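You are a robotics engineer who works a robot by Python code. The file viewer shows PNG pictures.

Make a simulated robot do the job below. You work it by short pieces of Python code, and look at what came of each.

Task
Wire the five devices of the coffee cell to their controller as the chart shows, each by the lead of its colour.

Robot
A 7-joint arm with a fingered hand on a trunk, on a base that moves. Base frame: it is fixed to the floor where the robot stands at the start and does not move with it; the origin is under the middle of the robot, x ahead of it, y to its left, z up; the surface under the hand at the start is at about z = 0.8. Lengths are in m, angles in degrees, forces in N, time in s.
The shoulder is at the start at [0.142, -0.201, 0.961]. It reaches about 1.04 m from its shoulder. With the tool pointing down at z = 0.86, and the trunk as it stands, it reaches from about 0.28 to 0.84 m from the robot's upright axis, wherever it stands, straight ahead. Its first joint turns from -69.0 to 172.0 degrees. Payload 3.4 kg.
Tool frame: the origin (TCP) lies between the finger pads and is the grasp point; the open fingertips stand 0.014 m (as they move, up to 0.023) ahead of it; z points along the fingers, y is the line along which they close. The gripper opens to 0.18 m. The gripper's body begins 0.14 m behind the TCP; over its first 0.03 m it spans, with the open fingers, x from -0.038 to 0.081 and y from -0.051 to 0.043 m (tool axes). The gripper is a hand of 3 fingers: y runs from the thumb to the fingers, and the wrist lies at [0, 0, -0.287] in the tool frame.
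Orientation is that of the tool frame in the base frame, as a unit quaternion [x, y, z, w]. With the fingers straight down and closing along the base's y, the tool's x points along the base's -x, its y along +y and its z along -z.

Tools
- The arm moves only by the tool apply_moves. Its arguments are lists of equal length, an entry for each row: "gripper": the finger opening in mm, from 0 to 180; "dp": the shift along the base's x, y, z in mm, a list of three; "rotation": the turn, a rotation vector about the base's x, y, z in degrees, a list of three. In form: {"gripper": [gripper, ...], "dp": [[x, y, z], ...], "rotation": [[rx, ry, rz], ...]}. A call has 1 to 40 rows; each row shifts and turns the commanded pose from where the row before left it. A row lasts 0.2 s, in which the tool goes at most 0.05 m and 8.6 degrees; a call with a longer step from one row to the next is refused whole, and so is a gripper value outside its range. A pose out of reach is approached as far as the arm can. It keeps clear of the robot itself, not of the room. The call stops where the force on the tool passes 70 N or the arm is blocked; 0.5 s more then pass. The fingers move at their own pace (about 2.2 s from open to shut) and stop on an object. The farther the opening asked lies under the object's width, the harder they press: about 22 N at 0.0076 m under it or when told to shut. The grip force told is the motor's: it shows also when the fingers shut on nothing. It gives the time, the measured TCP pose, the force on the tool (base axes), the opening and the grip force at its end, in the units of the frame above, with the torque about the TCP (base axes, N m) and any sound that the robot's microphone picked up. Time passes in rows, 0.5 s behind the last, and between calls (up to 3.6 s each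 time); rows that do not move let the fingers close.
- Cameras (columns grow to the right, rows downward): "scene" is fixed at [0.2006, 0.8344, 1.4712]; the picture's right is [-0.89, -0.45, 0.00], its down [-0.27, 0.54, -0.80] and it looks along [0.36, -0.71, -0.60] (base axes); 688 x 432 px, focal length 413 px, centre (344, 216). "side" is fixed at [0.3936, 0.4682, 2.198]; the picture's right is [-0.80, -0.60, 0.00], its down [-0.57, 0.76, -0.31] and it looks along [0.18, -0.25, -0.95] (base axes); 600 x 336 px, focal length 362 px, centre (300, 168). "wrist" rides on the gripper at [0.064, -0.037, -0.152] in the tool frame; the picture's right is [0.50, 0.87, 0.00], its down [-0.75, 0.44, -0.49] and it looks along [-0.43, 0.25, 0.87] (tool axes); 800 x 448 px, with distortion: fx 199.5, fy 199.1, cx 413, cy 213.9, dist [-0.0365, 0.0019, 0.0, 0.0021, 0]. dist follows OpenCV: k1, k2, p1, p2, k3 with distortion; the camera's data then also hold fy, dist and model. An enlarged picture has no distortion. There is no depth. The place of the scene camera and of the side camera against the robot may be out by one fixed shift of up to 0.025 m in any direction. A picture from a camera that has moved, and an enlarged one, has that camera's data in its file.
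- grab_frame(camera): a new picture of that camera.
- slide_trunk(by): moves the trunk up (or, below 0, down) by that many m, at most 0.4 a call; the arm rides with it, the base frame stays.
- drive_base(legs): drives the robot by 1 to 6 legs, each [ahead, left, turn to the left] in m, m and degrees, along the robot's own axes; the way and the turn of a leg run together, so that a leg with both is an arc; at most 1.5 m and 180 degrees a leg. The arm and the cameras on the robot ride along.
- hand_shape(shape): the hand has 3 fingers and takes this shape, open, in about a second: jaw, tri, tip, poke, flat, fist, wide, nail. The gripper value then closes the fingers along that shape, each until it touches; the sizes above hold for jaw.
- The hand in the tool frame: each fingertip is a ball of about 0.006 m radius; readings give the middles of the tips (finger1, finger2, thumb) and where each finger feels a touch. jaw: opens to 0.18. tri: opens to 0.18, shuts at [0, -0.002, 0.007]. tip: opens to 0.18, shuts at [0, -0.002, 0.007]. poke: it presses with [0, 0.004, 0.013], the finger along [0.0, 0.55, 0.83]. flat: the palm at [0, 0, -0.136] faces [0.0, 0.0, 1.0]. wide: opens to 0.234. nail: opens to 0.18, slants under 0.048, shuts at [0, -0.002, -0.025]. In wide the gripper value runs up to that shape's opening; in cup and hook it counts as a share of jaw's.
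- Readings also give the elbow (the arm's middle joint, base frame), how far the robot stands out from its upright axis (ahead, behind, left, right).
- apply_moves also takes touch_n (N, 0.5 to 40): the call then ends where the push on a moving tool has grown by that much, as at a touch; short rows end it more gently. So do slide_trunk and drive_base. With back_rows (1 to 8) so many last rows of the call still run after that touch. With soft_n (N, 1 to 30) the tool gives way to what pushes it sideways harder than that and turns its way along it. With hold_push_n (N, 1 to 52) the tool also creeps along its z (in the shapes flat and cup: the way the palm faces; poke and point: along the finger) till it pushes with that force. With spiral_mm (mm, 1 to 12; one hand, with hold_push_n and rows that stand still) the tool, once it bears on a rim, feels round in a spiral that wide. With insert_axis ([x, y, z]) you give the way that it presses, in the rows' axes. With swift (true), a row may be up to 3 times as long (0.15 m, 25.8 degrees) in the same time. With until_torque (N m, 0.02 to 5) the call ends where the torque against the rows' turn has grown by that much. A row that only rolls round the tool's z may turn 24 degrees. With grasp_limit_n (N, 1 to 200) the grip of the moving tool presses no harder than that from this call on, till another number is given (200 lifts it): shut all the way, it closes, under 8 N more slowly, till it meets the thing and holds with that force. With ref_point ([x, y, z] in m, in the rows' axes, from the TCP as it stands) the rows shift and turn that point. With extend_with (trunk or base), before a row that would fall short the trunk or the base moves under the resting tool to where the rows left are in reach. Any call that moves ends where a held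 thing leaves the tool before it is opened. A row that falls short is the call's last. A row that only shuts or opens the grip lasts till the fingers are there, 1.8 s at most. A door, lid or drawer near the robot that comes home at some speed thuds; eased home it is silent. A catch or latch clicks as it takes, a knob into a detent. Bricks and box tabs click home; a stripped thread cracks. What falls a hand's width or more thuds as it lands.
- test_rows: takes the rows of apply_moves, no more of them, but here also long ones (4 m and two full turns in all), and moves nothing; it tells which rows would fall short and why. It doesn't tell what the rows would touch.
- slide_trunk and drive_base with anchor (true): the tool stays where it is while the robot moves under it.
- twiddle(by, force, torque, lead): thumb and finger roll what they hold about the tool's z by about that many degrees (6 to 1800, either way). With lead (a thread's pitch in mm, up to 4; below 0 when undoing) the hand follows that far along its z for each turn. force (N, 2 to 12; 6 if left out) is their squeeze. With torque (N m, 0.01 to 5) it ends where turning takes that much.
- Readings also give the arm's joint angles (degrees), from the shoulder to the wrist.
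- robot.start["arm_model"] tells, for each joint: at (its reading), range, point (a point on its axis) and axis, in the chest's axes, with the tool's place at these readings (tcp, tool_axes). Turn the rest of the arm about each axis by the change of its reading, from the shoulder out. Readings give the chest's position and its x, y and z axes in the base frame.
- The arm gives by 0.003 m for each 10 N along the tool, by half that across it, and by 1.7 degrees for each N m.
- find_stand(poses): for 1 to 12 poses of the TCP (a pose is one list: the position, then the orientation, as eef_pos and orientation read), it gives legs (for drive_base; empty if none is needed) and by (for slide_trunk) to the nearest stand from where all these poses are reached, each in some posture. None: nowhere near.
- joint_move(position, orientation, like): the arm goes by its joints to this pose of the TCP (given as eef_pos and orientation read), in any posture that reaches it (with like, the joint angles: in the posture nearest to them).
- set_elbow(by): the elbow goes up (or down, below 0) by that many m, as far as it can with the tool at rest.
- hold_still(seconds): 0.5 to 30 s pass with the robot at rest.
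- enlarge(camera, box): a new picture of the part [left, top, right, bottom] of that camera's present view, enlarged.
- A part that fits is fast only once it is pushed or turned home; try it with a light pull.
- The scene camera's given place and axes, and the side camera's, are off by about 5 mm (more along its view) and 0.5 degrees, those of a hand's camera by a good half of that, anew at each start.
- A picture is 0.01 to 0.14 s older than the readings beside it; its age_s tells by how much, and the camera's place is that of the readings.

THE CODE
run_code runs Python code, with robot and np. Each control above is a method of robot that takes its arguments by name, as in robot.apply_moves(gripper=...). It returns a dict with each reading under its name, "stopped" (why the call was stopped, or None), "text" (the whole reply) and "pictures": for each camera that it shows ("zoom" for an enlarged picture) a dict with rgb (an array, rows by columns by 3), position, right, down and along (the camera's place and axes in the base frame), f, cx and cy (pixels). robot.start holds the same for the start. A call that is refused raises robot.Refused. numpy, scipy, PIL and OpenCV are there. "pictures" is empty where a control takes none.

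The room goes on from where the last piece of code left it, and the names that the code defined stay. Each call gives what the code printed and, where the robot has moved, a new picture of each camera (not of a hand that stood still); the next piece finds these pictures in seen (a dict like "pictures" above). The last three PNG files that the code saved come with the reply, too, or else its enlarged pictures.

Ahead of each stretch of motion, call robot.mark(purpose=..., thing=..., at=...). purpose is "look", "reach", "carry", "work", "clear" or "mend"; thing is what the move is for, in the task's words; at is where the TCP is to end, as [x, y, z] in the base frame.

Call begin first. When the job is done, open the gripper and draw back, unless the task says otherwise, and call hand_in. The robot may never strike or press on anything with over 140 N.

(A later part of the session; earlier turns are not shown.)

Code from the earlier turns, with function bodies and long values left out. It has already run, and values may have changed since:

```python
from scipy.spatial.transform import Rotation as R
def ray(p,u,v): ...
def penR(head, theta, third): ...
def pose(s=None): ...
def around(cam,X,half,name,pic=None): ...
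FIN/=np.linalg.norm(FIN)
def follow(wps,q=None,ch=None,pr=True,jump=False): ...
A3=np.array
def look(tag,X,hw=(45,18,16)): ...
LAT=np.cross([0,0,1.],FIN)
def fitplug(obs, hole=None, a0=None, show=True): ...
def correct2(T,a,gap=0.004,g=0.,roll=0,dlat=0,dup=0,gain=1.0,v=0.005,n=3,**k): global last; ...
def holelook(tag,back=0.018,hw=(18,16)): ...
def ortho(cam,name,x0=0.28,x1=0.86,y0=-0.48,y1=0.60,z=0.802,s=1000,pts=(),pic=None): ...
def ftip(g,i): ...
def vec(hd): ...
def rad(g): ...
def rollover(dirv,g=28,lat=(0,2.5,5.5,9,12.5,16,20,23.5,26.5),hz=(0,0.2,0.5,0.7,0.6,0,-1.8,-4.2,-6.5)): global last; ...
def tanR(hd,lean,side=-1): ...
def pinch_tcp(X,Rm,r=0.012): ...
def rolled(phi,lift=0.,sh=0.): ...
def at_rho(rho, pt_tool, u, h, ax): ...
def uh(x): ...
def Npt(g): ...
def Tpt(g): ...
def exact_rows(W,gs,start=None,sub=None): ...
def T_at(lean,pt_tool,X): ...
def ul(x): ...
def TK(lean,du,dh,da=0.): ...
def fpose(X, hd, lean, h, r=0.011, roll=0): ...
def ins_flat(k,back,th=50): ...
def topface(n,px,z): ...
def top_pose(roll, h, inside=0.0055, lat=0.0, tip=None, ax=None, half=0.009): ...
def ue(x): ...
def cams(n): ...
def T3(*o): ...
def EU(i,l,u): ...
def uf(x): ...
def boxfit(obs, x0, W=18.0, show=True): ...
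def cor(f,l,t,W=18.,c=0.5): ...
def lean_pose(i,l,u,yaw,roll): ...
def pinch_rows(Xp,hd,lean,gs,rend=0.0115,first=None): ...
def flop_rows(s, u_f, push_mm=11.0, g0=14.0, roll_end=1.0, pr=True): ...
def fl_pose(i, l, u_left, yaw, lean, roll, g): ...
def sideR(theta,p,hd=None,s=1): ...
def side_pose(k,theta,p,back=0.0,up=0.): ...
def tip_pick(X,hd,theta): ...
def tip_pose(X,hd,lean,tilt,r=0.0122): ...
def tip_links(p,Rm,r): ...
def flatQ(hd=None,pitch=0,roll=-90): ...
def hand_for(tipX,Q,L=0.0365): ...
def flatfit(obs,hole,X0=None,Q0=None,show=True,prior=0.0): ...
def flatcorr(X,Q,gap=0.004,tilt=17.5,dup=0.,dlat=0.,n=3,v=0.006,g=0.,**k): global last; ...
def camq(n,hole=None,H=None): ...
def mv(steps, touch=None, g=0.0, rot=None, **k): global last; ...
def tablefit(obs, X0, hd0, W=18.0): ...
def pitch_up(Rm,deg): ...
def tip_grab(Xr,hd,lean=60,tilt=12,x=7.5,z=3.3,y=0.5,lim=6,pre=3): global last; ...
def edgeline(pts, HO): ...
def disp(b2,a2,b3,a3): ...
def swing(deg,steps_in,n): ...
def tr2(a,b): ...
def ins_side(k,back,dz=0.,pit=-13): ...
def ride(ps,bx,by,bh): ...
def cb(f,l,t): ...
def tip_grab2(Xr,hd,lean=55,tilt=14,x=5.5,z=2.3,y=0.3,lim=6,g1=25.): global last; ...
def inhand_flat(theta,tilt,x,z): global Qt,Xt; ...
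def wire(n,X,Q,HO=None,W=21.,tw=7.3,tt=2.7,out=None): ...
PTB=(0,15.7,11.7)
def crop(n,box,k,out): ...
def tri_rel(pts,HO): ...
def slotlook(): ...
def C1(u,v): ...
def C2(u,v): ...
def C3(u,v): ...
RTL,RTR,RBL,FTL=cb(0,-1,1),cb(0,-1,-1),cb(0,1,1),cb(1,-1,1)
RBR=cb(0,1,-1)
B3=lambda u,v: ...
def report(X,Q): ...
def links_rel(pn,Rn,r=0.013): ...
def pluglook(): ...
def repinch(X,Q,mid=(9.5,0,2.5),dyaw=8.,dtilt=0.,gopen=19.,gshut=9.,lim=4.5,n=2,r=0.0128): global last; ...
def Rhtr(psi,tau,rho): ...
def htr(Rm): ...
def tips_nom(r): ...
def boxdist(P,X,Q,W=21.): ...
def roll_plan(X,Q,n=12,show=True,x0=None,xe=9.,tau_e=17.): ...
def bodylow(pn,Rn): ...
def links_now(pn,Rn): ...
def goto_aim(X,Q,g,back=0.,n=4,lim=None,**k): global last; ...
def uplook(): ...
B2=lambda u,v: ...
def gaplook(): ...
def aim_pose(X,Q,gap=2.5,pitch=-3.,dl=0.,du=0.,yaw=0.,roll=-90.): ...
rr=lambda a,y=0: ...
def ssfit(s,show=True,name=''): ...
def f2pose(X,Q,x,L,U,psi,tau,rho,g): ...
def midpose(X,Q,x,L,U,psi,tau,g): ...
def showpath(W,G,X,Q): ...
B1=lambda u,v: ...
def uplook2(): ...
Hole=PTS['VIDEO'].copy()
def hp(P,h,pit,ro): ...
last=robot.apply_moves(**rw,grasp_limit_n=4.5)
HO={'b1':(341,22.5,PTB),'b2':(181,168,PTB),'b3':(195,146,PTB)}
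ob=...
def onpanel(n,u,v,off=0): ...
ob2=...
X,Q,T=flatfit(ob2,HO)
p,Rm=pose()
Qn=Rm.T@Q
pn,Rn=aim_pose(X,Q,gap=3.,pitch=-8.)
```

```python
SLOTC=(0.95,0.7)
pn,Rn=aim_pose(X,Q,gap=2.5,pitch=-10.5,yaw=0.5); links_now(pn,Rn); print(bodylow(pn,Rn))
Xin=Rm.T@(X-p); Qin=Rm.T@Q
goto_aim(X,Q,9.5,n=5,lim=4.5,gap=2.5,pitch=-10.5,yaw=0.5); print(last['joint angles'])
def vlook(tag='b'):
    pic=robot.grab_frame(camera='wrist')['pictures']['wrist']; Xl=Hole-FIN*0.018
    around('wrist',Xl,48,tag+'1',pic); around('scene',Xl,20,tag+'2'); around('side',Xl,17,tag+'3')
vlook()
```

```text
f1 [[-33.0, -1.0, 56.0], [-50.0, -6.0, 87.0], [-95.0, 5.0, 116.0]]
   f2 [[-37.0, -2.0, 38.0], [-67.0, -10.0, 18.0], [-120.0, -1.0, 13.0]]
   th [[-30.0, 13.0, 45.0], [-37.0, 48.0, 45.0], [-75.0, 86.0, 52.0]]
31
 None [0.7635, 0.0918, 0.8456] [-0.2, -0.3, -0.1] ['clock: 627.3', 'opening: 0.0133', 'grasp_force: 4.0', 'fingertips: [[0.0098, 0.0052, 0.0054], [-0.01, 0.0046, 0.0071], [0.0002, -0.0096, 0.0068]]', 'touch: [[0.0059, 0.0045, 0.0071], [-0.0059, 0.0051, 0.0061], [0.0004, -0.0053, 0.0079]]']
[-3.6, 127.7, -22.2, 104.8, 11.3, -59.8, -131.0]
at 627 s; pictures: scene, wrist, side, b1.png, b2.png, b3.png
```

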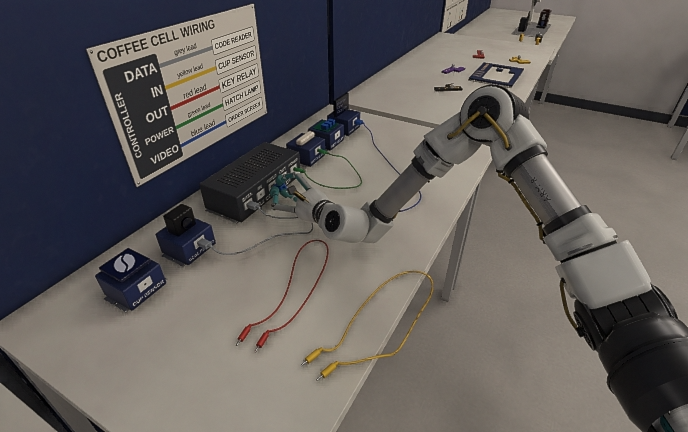

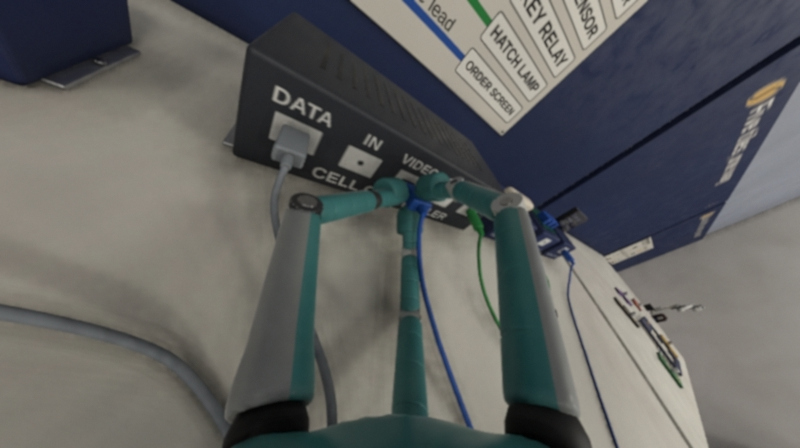

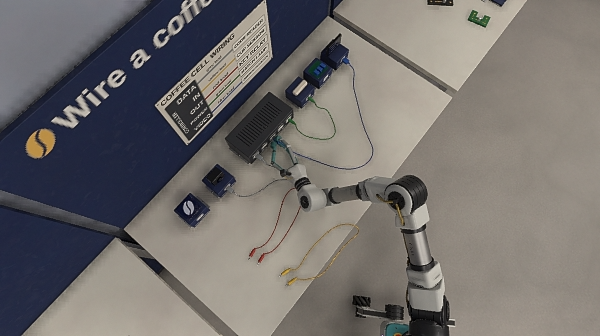

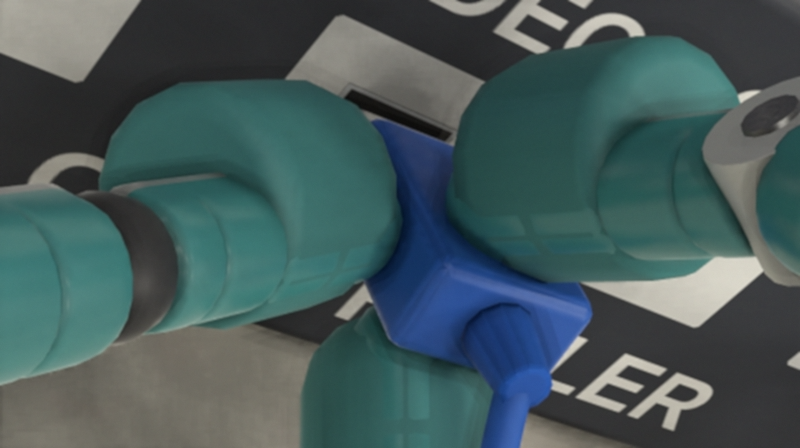

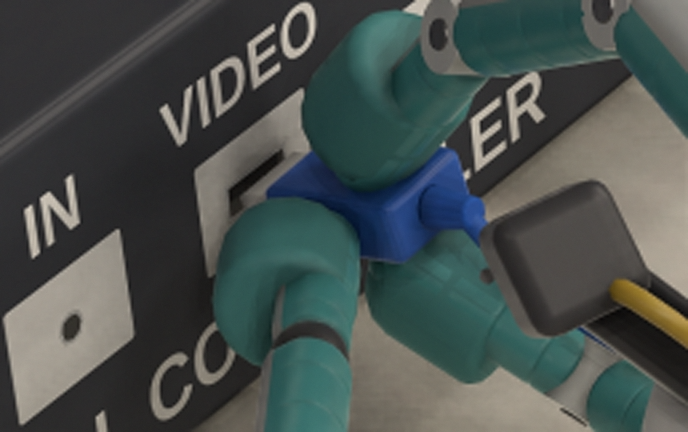

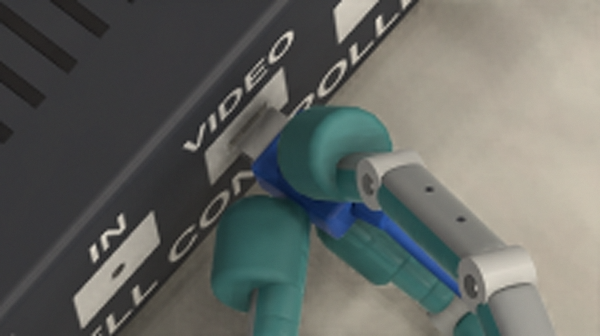

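```python
crop('b1',(270,0,490,180),4,'c1'); crop('b2',(180,80,420,280),4,'c2'); crop('b3',(190,55,370,245),4,'c3')
```

```text
at 627 s; pictures: c1.png, c2.png, c3.png
```

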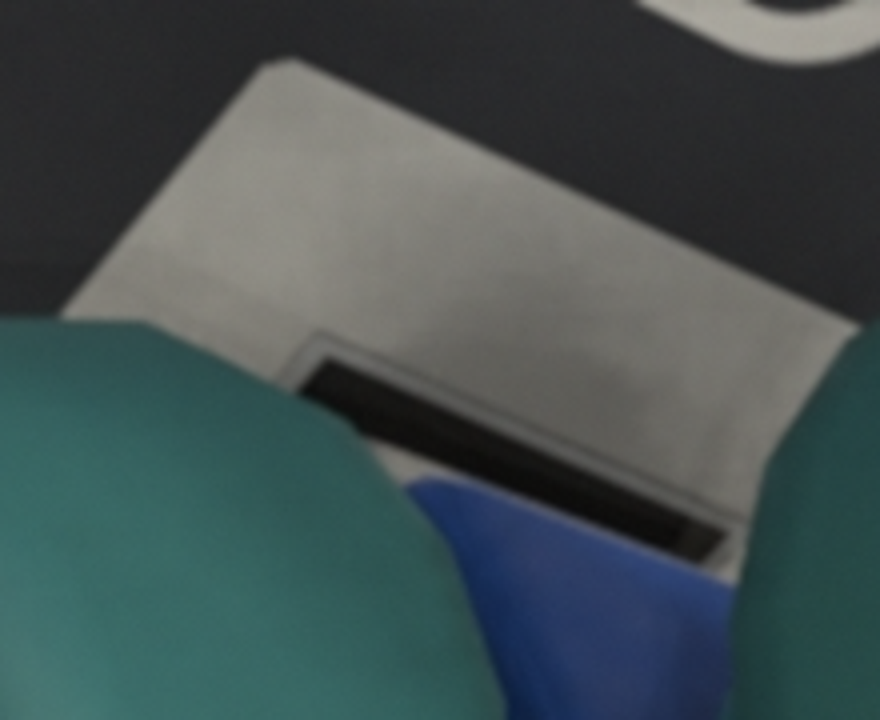

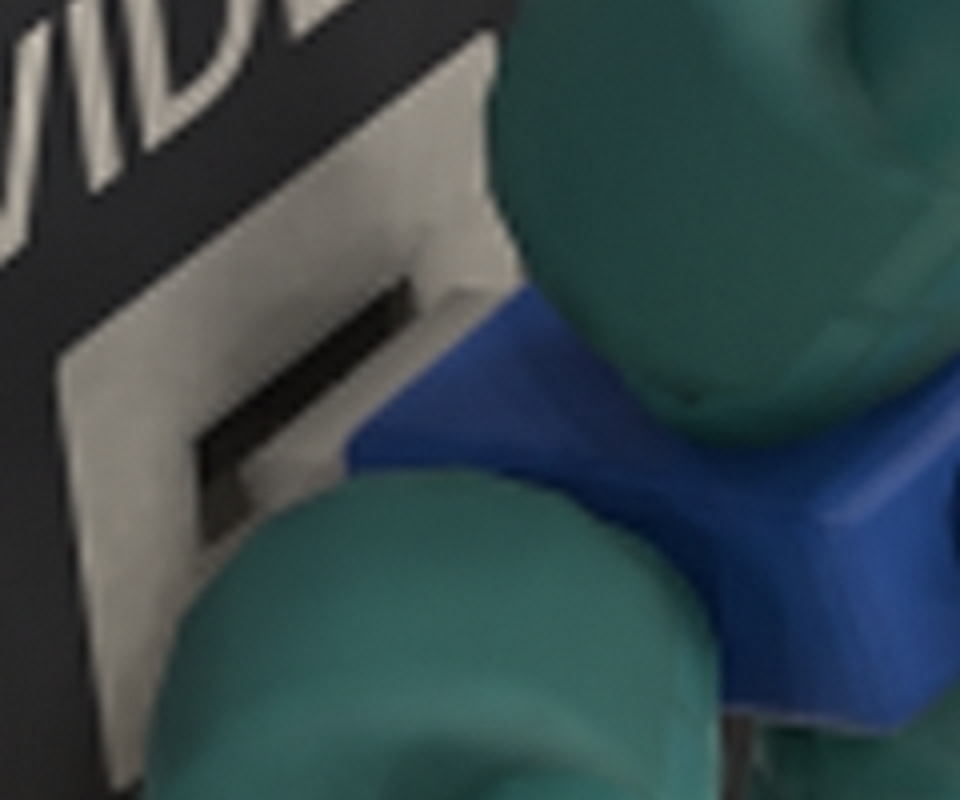

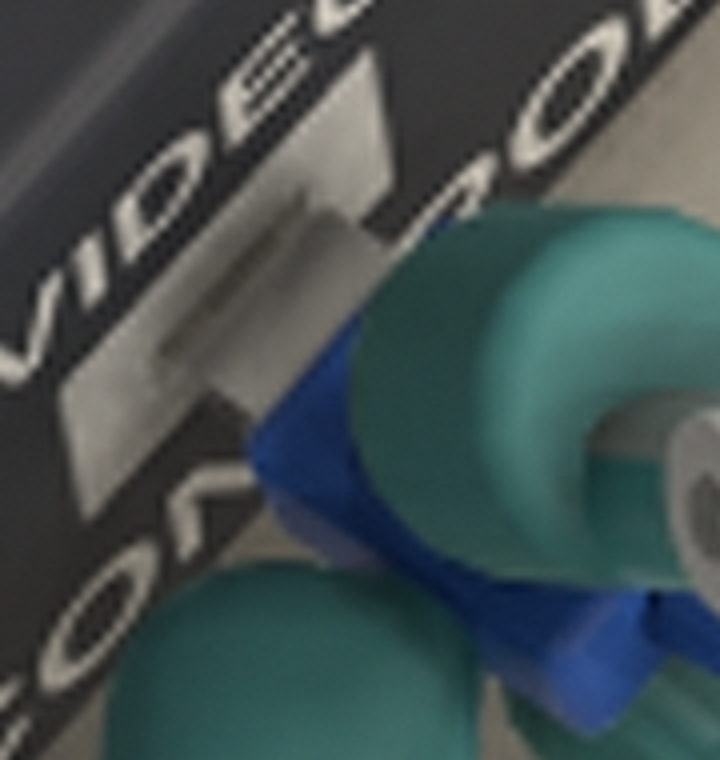

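```python
STL=(-0.7,8.65,3.65)
HO={'b1':(351.75,89,STL),'b2':(228.75,190.5,STL),'b3':(204.25,153.75,PTB)}
ob=[('b1',448,268,RTL),('b1',589,314,RTR),('b1',395,340,RBL),('b1',376.25,121.25,FTL),
('b2',387.5,209.5,RTL),('b2',456,152,RTR),('b2',401.25,262,RBL),('b2',268,192,FTL),
('b3',253.75,168,FTL),('b3',327,221.25,RTL),('b3',338,237,RBL)]
X,Q,T=flatfit(ob,HO); report(X,Q)
print('PTB',onpanel('b1',270+280/4,55/4),onpanel('b2',180+57/4,80+357/4),'STR',onpanel('b1',270+728/4,537/4,-0.7),onpanel('b2',180+410/4,80+277/4,-0.7))
for n in ('b1','b2','b3'): wire(n,X,Q,HO)
```

```text
tip in,left,up [-1.2 -0.3  1.3] yaw 0.1 pitch -9.8 roll -92.3 rms 0.23 | moved in hand [1.7 4.  0.3] [ -2.3   1.6 -11.6]
res [0.4 0.6 0.5 0.2 0.5 0.1 0.6 0.1 0.4 0.4 0.3]
[ 5.  -9.2 -0.5]
[ 5.5 10.6 -0.9]
[11.2  1.  12.5]
corner [-1.8  6.7  1.1]
corner [-1.7 -7.3  1.6]
tilt 13.7 tool z [ 0.89 -0.42 -0.2 ]
PTB [15.8 11.6] [15.8 11.8] STR [-6.6  3.5] [-6.3  3.6]
at 627 s; pictures: wb1.png, wb2.png, wb3.png
```

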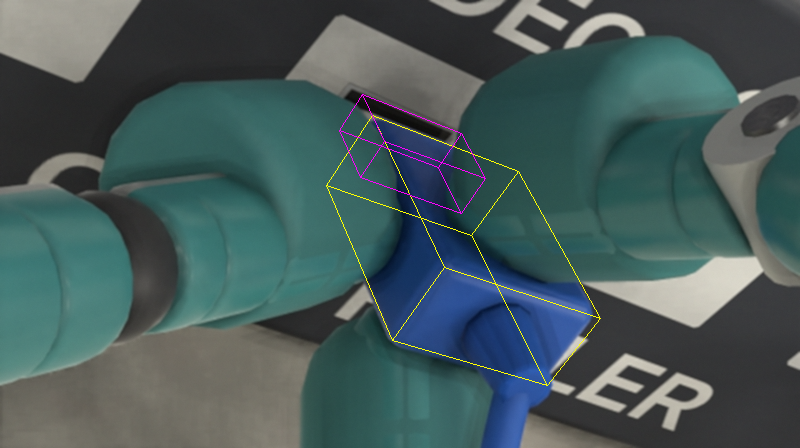

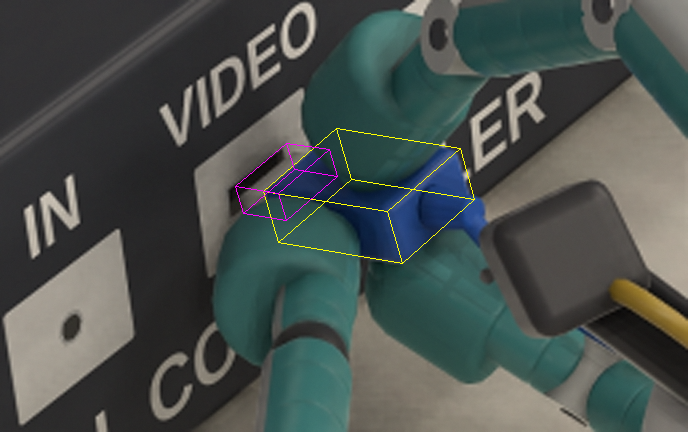

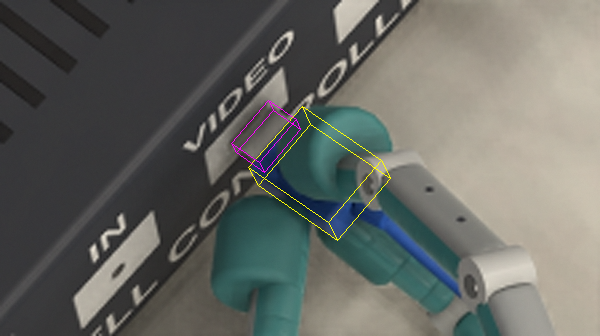

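```python
robot.mark(purpose="work",thing="press the blue plug into VIDEO",at=[float(x) for x in pose()[0]+FIN*0.011-A3([0,0,0.006])])
ro=list(FIN*1.6)
mv([(0.0,1.1,-0.5),(0.5,0,0),(1,0,-0.1),(1,0,-0.1),(1,0,-0.1),(1,0,-0.1)],2.2,g=9.5,rot=[ro]+[[0,0,0]]*5)
vlook(); crop('b1',(270,0,490,180),4,'c1'); crop('b2',(180,80,420,280),4,'c2'); crop('b3',(190,55,370,245),4,'c3')
```

```text
moved in,left,up [ 3.3  1.6 -0.3] F [-1.5, 0.2, -1.3] | stopped in row 6: the force on the tool changed by as much as was asked; the commanded pose now lies on the row's line, as far along as the tool got | ['grasp_force: 3.9', 'fingertips: [[0.0098, 0.0052, 0.0054], [-0.01, 0.0046, 0.0071], [0.0002, -0.0096, 0.0068]]', 'touch: [[0.0055, 0.0036, 0.0067], [-0.0058, 0.0046, 0.0058], [0.0001, -0.0043, 0.0072]]']
at 629 s; pictures: scene, wrist, side, c1.png, c2.png, c3.png
```

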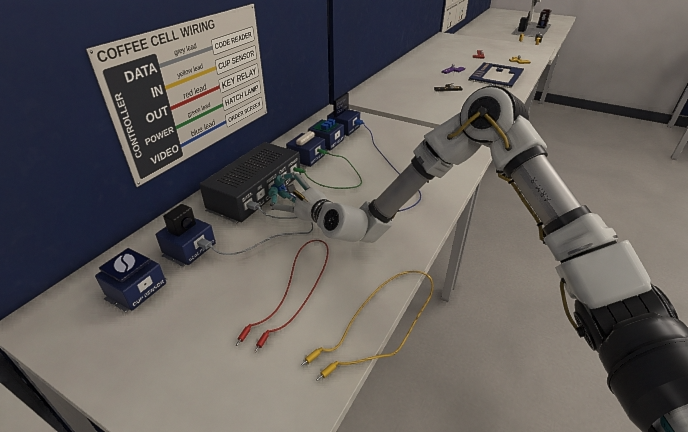

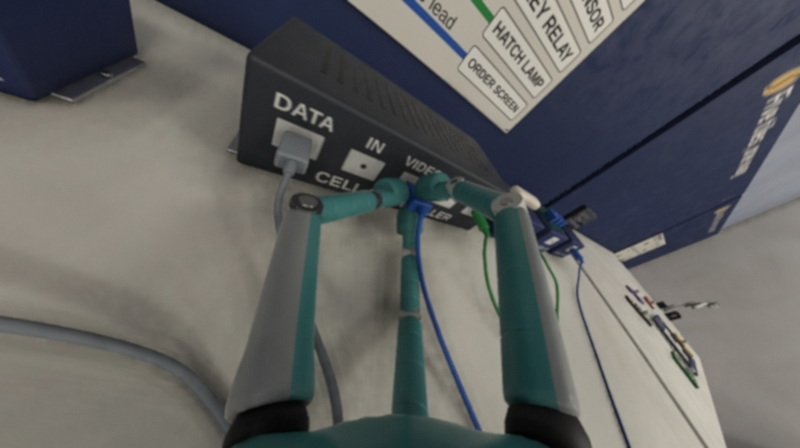

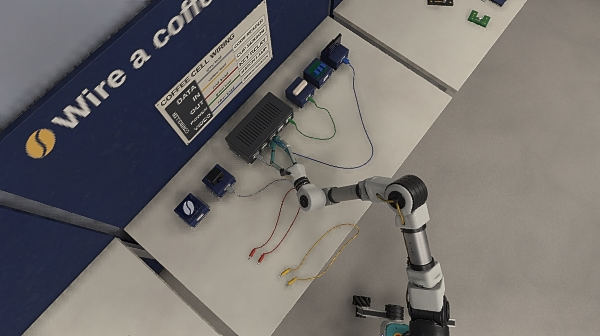

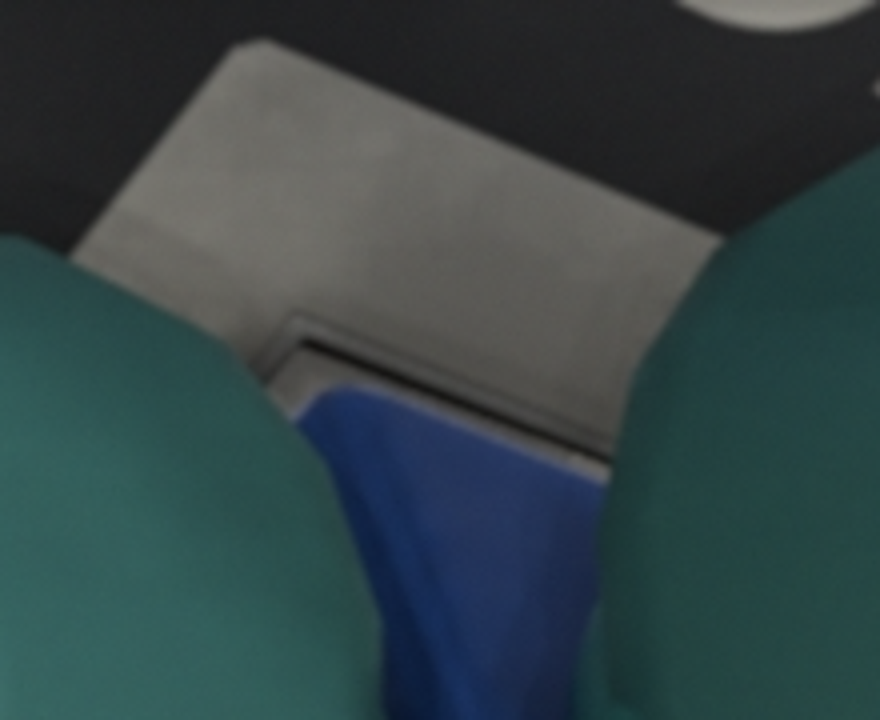

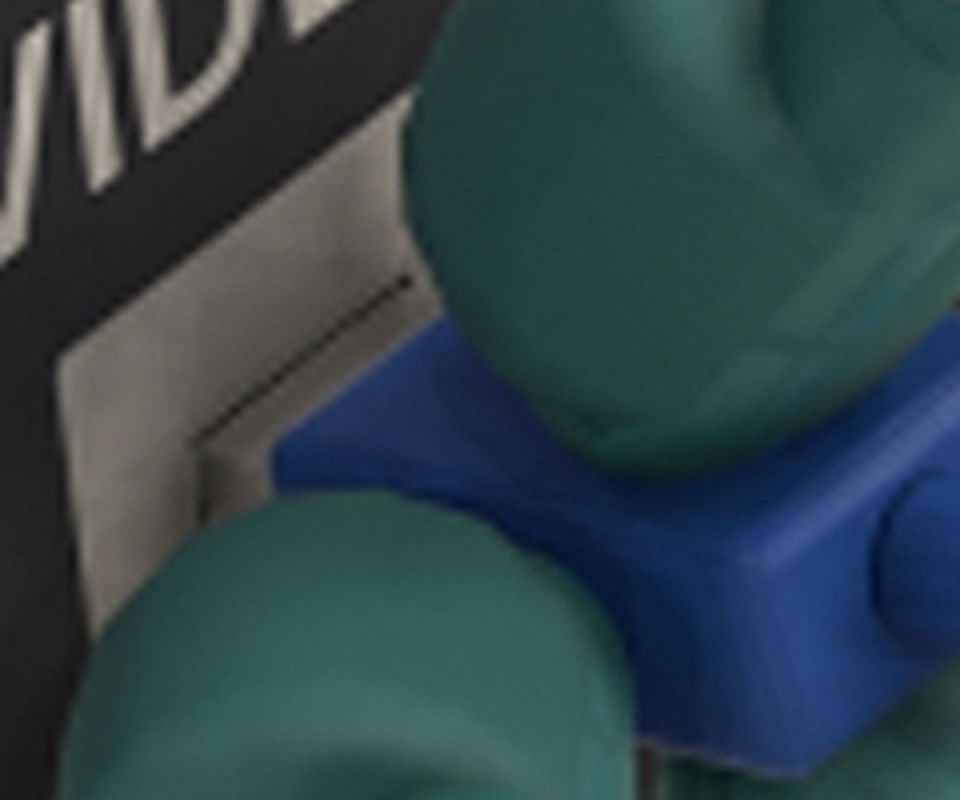

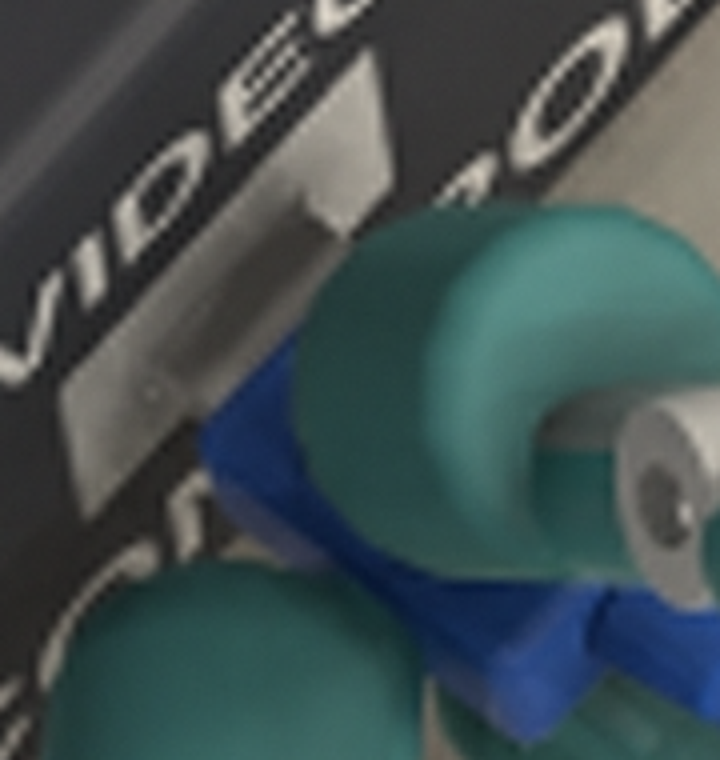

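```python
HO={'b1':(270+302/4,340/4,STL),'b2':(228.75,190.5,STL),'b3':(204.25,153.75,PTB)}
ob=[('b1',270+335/4,393/4,FTL),
('b2',180+745/4,80+562/4,RTL),('b2',180+795/4,80+772/4,RBL),('b2',180+275/4,80+450/4,FTL),
('b3',190+208/4,55+445/4,FTL),('b3',190+497/4,55+672/4,RTL),('b3',190+530/4,55+735/4,RBL)]
crop('b1',(340,200,620,420),3,'c1'); crop('b2',(330,120,520,290),4,'c2')
```

```text
at 629 s; pictures: c1.png, c2.png
```

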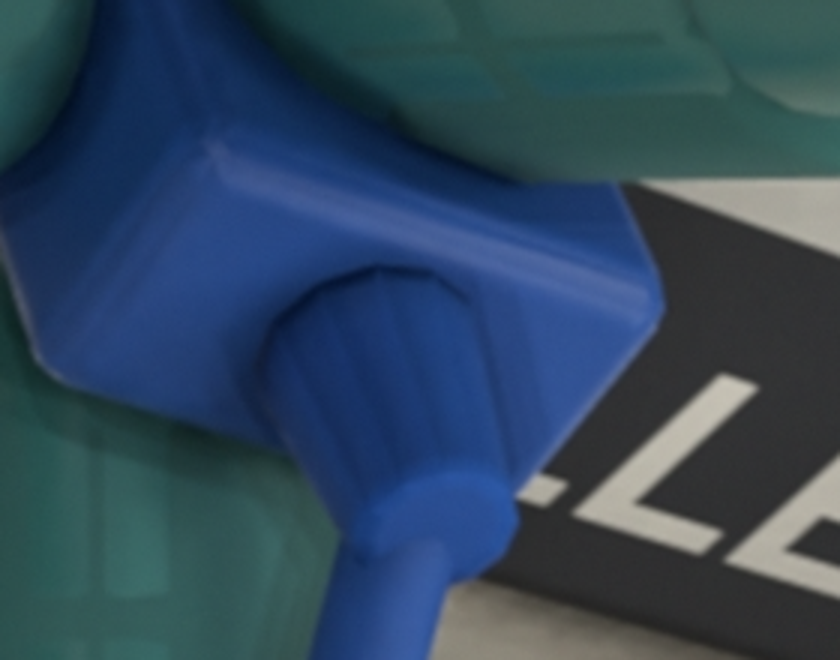

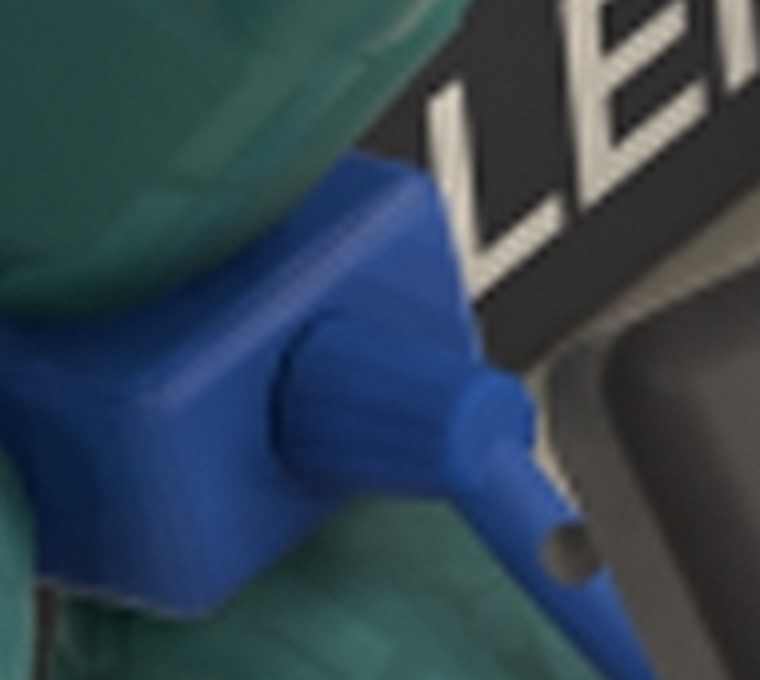

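```python
ob+=[('b1',340+215/3,200+150/3,RTL),('b1',340+655/3,200+303/3,RTR),('b1',340+52/3,200+368/3,RBL),('b2',330+425/4,120+178/4,RTR)]
X,Q,T=flatfit(ob,HO); report(X,Q); links_now(*pose())
```

```text
tip in,left,up [1.8 0.9 1.2] yaw -1.6 pitch -6.9 roll -91.8 rms 0.27 | moved in hand [ 1.1  4.7 -1. ] [ -3.4  -0.8 -13.7]
res [0.3 0.4 0.7 0.2 0.6 0.2 0.4 0.5 0.5 0.6 0.6]
[  5.9 -10.4  -1.2]
[ 5.4  9.4 -1.2]
[11.1 -0.2 12.3]
corner [1.4 7.9 1. ]
corner [ 1.1 -6.1  1.5]
tilt 13.6 tool z [ 0.89 -0.41 -0.21]
   f1 [[-28.0, 1.0, 54.0], [-45.0, -5.0, 85.0], [-90.0, 4.0, 114.0]]
   f2 [[-32.0, 0.0, 36.0], [-62.0, -7.0, 16.0], [-115.0, 2.0, 11.0]]
   th [[-25.0, 14.0, 43.0], [-32.0, 50.0, 44.0], [-70.0, 87.0, 53.0]]
at 629 s; pictures: none, as the robot has not moved
```

```python
ro=list(LAT*1.2+FIN*0.3)
mv([(0.35,-0.3,-1.2)]*3+[(0.3,0,0)],None,g=9.5,rot=[ro]*3+[[0,0,0]])
vlook(); 
def crops():
    crop('b1',(250,40,640,420),2,'c1'); crop('b2',(200,110,500,300),3,'c2'); crop('b3',(190,55,370,255),4,'c3')
crops()
```

```text
moved in,left,up [ 1.1  1.  -4.3] F [-1.2, -0.8, 2.1] | None | ['grasp_force: 4.8', 'fingertips: [[0.0109, 0.0039, 0.0072], [-0.0109, 0.0039, 0.0071], [-0.0002, -0.0075, 0.0062]]', 'touch: [[0.0076, 0.0047, 0.0084], [-0.0062, 0.0051, 0.0053], [0.0011, -0.0042, 0.0067]]']
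at 631 s; pictures: scene, wrist, side, c1.png, c2.png, c3.png
```

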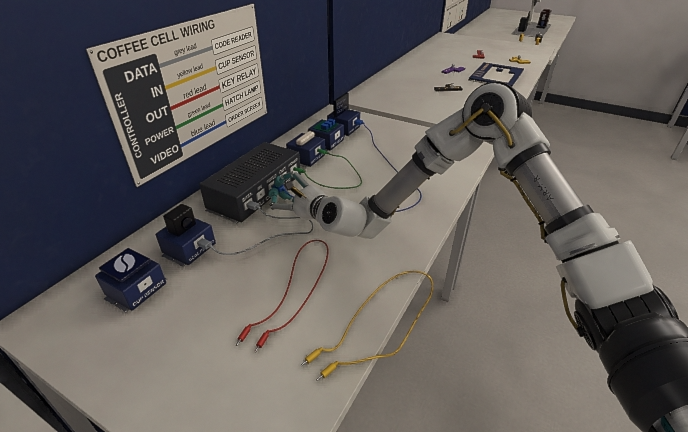

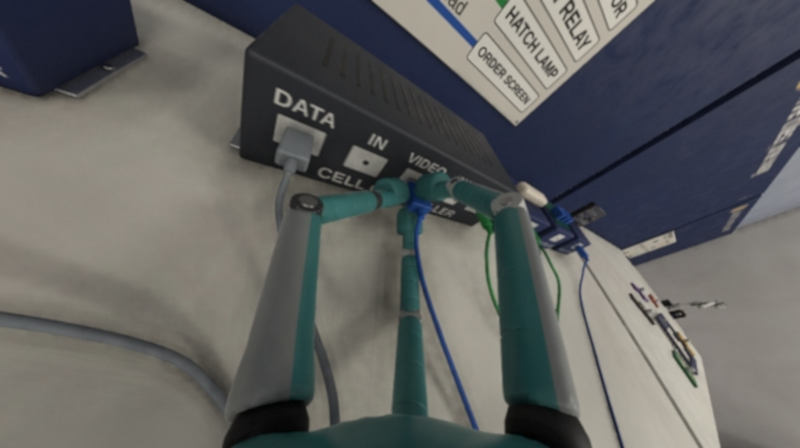

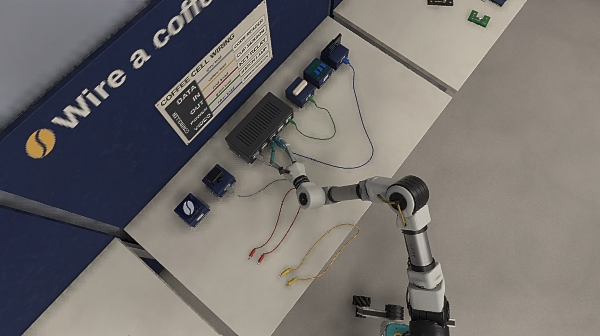

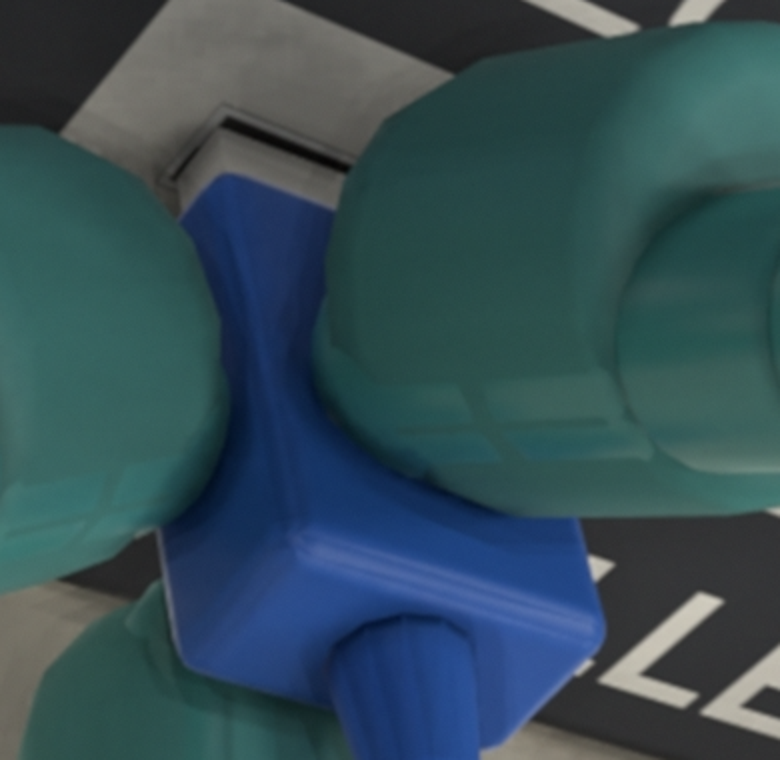

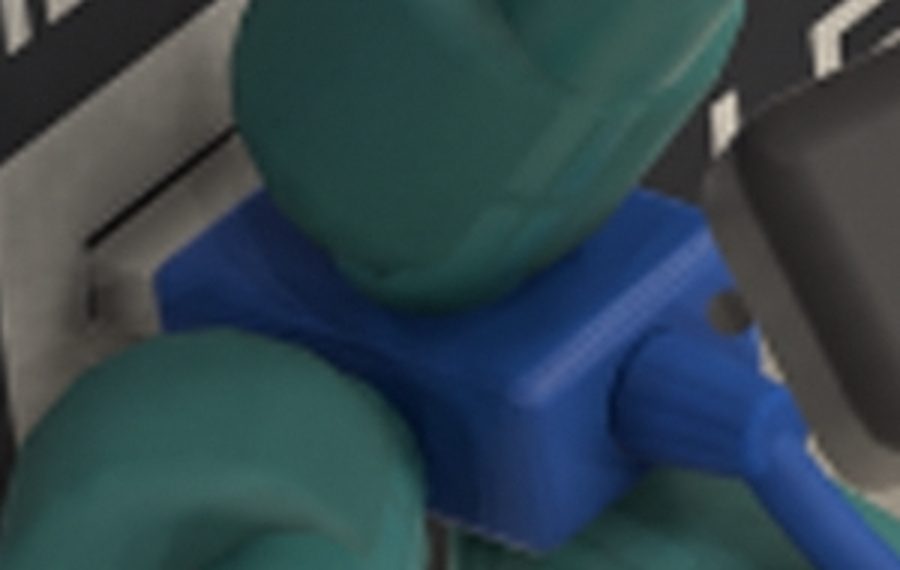

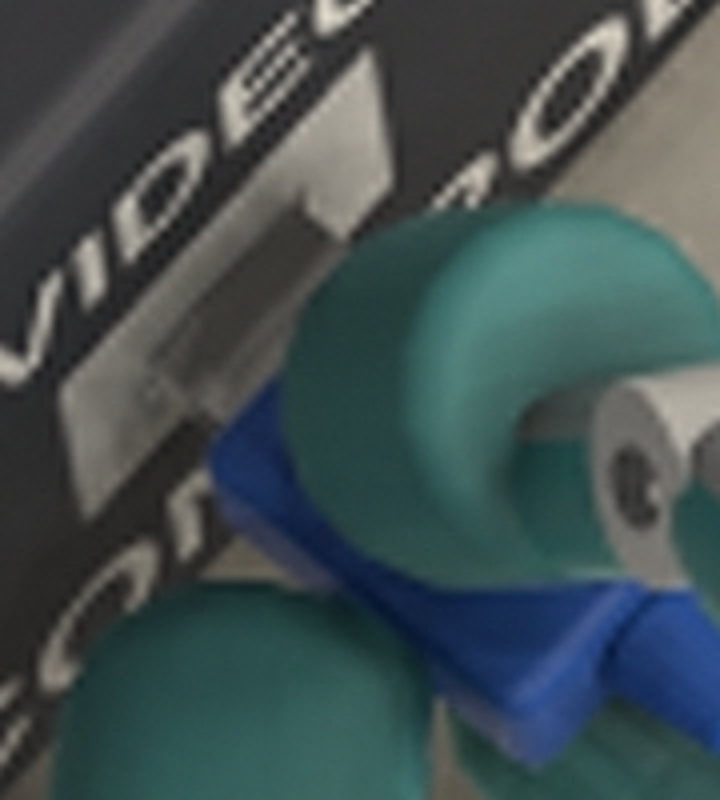

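```python
B1=lambda u,v:(250+u/2,40+v/2); B2=lambda u,v:(200+u/3,110+v/3); B3=lambda u,v:(190+u/4,55+v/4)
HO={'b1':(*B1(226,116),STL),'b2':(228.75,190.5,STL),'b3':(204.25,153.75,PTB)}
ob=[('b1',*B1(224,178),FTL),('b1',*B1(303,540),RTL),('b1',*B1(600,630),RTR),('b1',*B1(188,662),RBL),
('b2',*B2(159,275),FTL),('b2',*B2(520,397),RTL),('b2',*B2(542,548),RBL),('b2',*B2(700,218),RTR),
('b3',*B3(213,462),FTL),('b3',*B3(512,712),RTL),('b3',*B3(535,762),RBL)]
X,Q,T=flatfit(ob,HO); report(X,Q); links_now(*pose()); print(last['text'])
```

```text
tip in,left,up [1.6 1.4 0.9] yaw -0.9 pitch -1.3 roll -92.9 rms 0.42 | moved in hand [-0.5  3.8 -0.5] [ -5.6  -9.9 -12.9]
res [0.5 0.6 0.4 0.7 0.4 0.4 0.7 1.9 0.6 0.2 0.4]
[11.3 -9.4  0. ]
[ 5.2 11.5  0.8]
[11.2  1.6 11.5]
corner [1.2 8.4 0.6]
corner [ 1.  -5.6  1.3]
tilt 17.1 tool z [ 0.87 -0.4  -0.27]
   f1 [[-26.0, 1.0, 50.0], [-42.0, -5.0, 82.0], [-85.0, 4.0, 113.0]]
   f2 [[-32.0, 1.0, 31.0], [-63.0, -6.0, 13.0], [-116.0, 3.0, 11.0]]
   th [[-25.0, 14.0, 39.0], [-32.0, 49.0, 41.0], [-69.0, 87.0, 52.0]]
clock: 630.8
eef_pos: [0.768, 0.0943, 0.841]
orientation: [0.788, -0.124, 0.581, 0.164]
ft_force: [-1.2, -0.8, 2.1]
moment: [0.0, -0.06, 0.01]
opening: 0.0126
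grasp_force: 4.8
shape: tip
fingertips: [[0.0109, 0.0039, 0.0072], [-0.0109, 0.0039, 0.0071], [-0.0002, -0.0075, 0.0062]]
touch: [[0.0076, 0.0047, 0.0084], [-0.0062, 0.0051, 0.0053], [0.0011, -0.0042, 0.0067]]
joint angles: [-2.5, 128.4, -22.0, 104.2, 15.4, -54.9, -132.7]
elbow: [0.2593, 0.0832, 1.1564]
joints allow a turn about the tool's z of: [340.0, -60.0]
trunk travel left (down, up): [-0.079, 0.464]
robot x, y, heading: [-0.2233, 0.3916, 30.1]
stands out: [0.732, 0.279, 0.268, 0.777]
chest position: [-0.1177, 0.451, 0.9704]
chest axes: [[0.7884, 0.4592, -0.4094], [-0.5012, 0.8653, 0.0054], [0.3568, 0.2009, 0.9123]]
at 631 s; pictures: none, as the robot has not moved
```

```python
mv([(1.0,0,0),(3.3,0,0),(3.4,0,0),(3.3,0,0),(0,0,0),(0,0,0),(0,0,0)],None,g=[0.,0.,0.,0.,0.,0.,10.5],grasp_limit_n=22)
print(last['text'])
vlook(); crops()
```

```text
moved in,left,up [ 3.1 -1.9  0.2] F [-0.4, 0.2, -0.2] | stopped in row 4: the held thing left the tool; the commanded pose is now the measured one | ['grasp_force: 8.4', 'fingertips: [[0.0055, 0.0044, 0.0079], [-0.0097, -0.002, 0.0081], [0.0001, -0.0017, 0.005]]']
clock: 632.0
eef_pos: [0.771, 0.0923, 0.8412]
orientation: [0.788, -0.124, 0.58, 0.164]
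ft_force: [-0.4, 0.2, -0.2]
moment: [0.01, -0.01, -0.03]
opening: 0.0
grasp_force: 8.4
shape: tip
fingertips: [[0.0055, 0.0044, 0.0079], [-0.0097, -0.002, 0.0081], [0.0001, -0.0017, 0.005]]
joint angles: [-3.0, 128.4, -21.7, 103.4, 15.5, -54.4, -132.7]
elbow: [0.2603, 0.086, 1.1579]
joints allow a turn about the tool's z of: [340.0, -60.0]
trunk travel left (down, up): [-0.078, 0.464]
robot x, y, heading: [-0.2232, 0.3916, 30.1]
stands out: [0.732, 0.279, 0.268, 0.78]
chest position: [-0.1168, 0.4508, 0.9713]
chest axes: [[0.7881, 0.4593, -0.4097], [-0.5012, 0.8653, 0.0059], [0.3573, 0.2007, 0.9122]]
stopped in row 4: the held thing left the tool; the commanded pose is now the measured one
at 632 s; pictures: scene, wrist, side, c1.png, c2.png, c3.png
```

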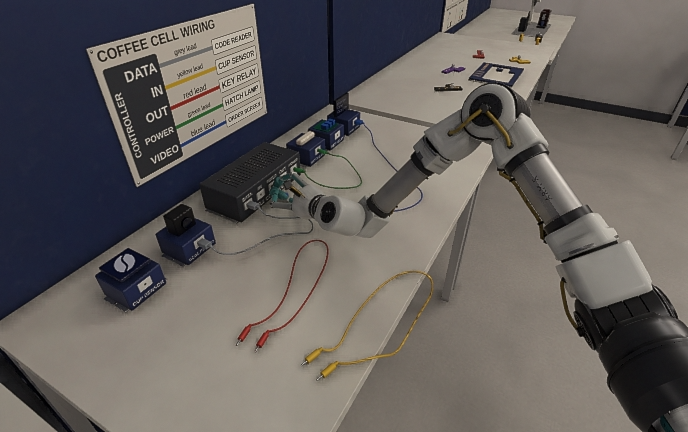

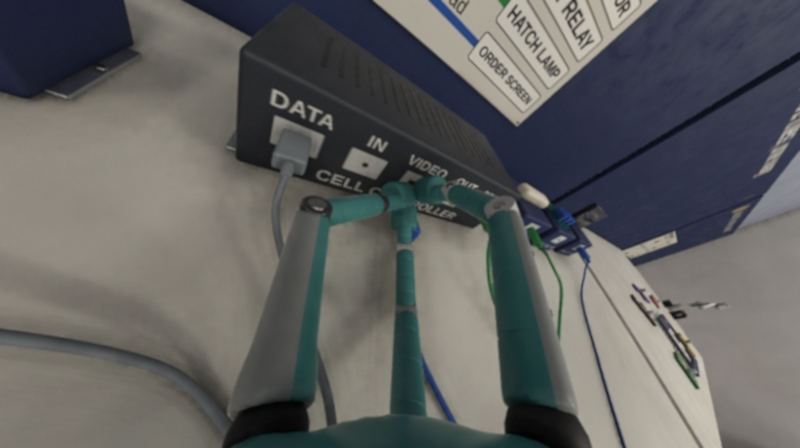

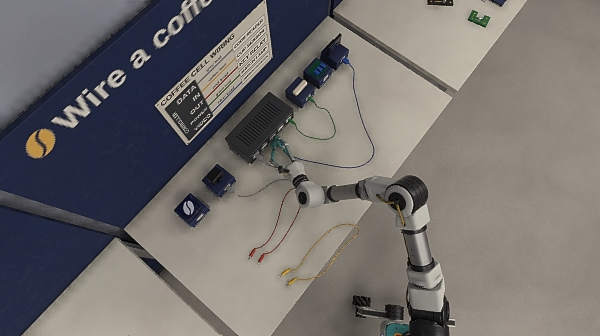

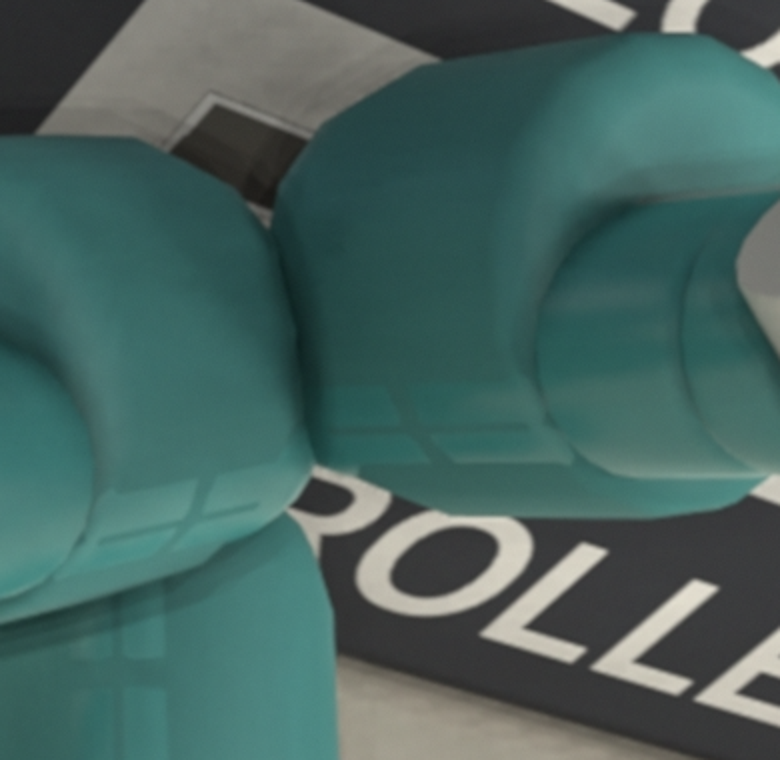

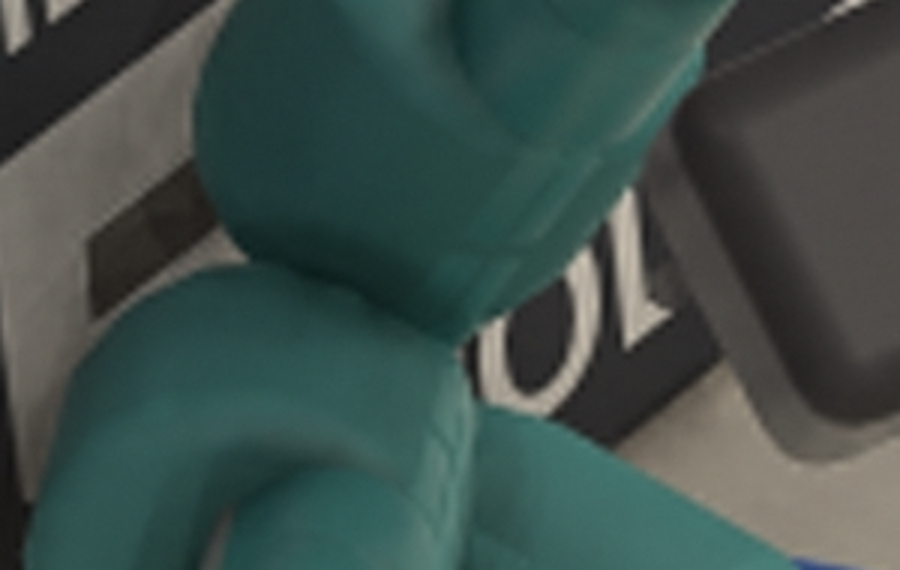

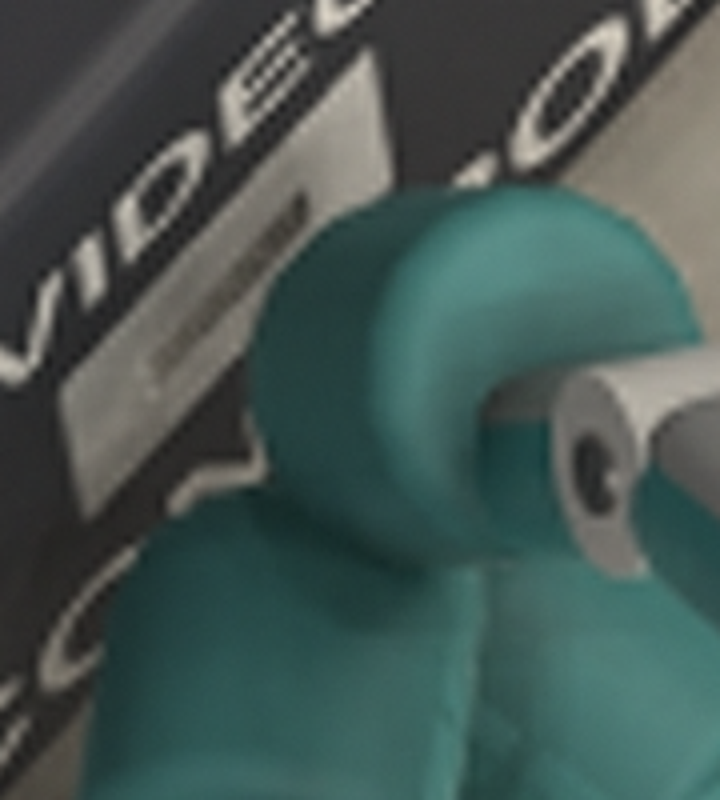

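```python
look('b',Hole-FIN*0.04-A3([0,0,0.025]),(90,40,36))
```

```text
at 632 s; pictures: b1.png, b2.png, b3.png
```

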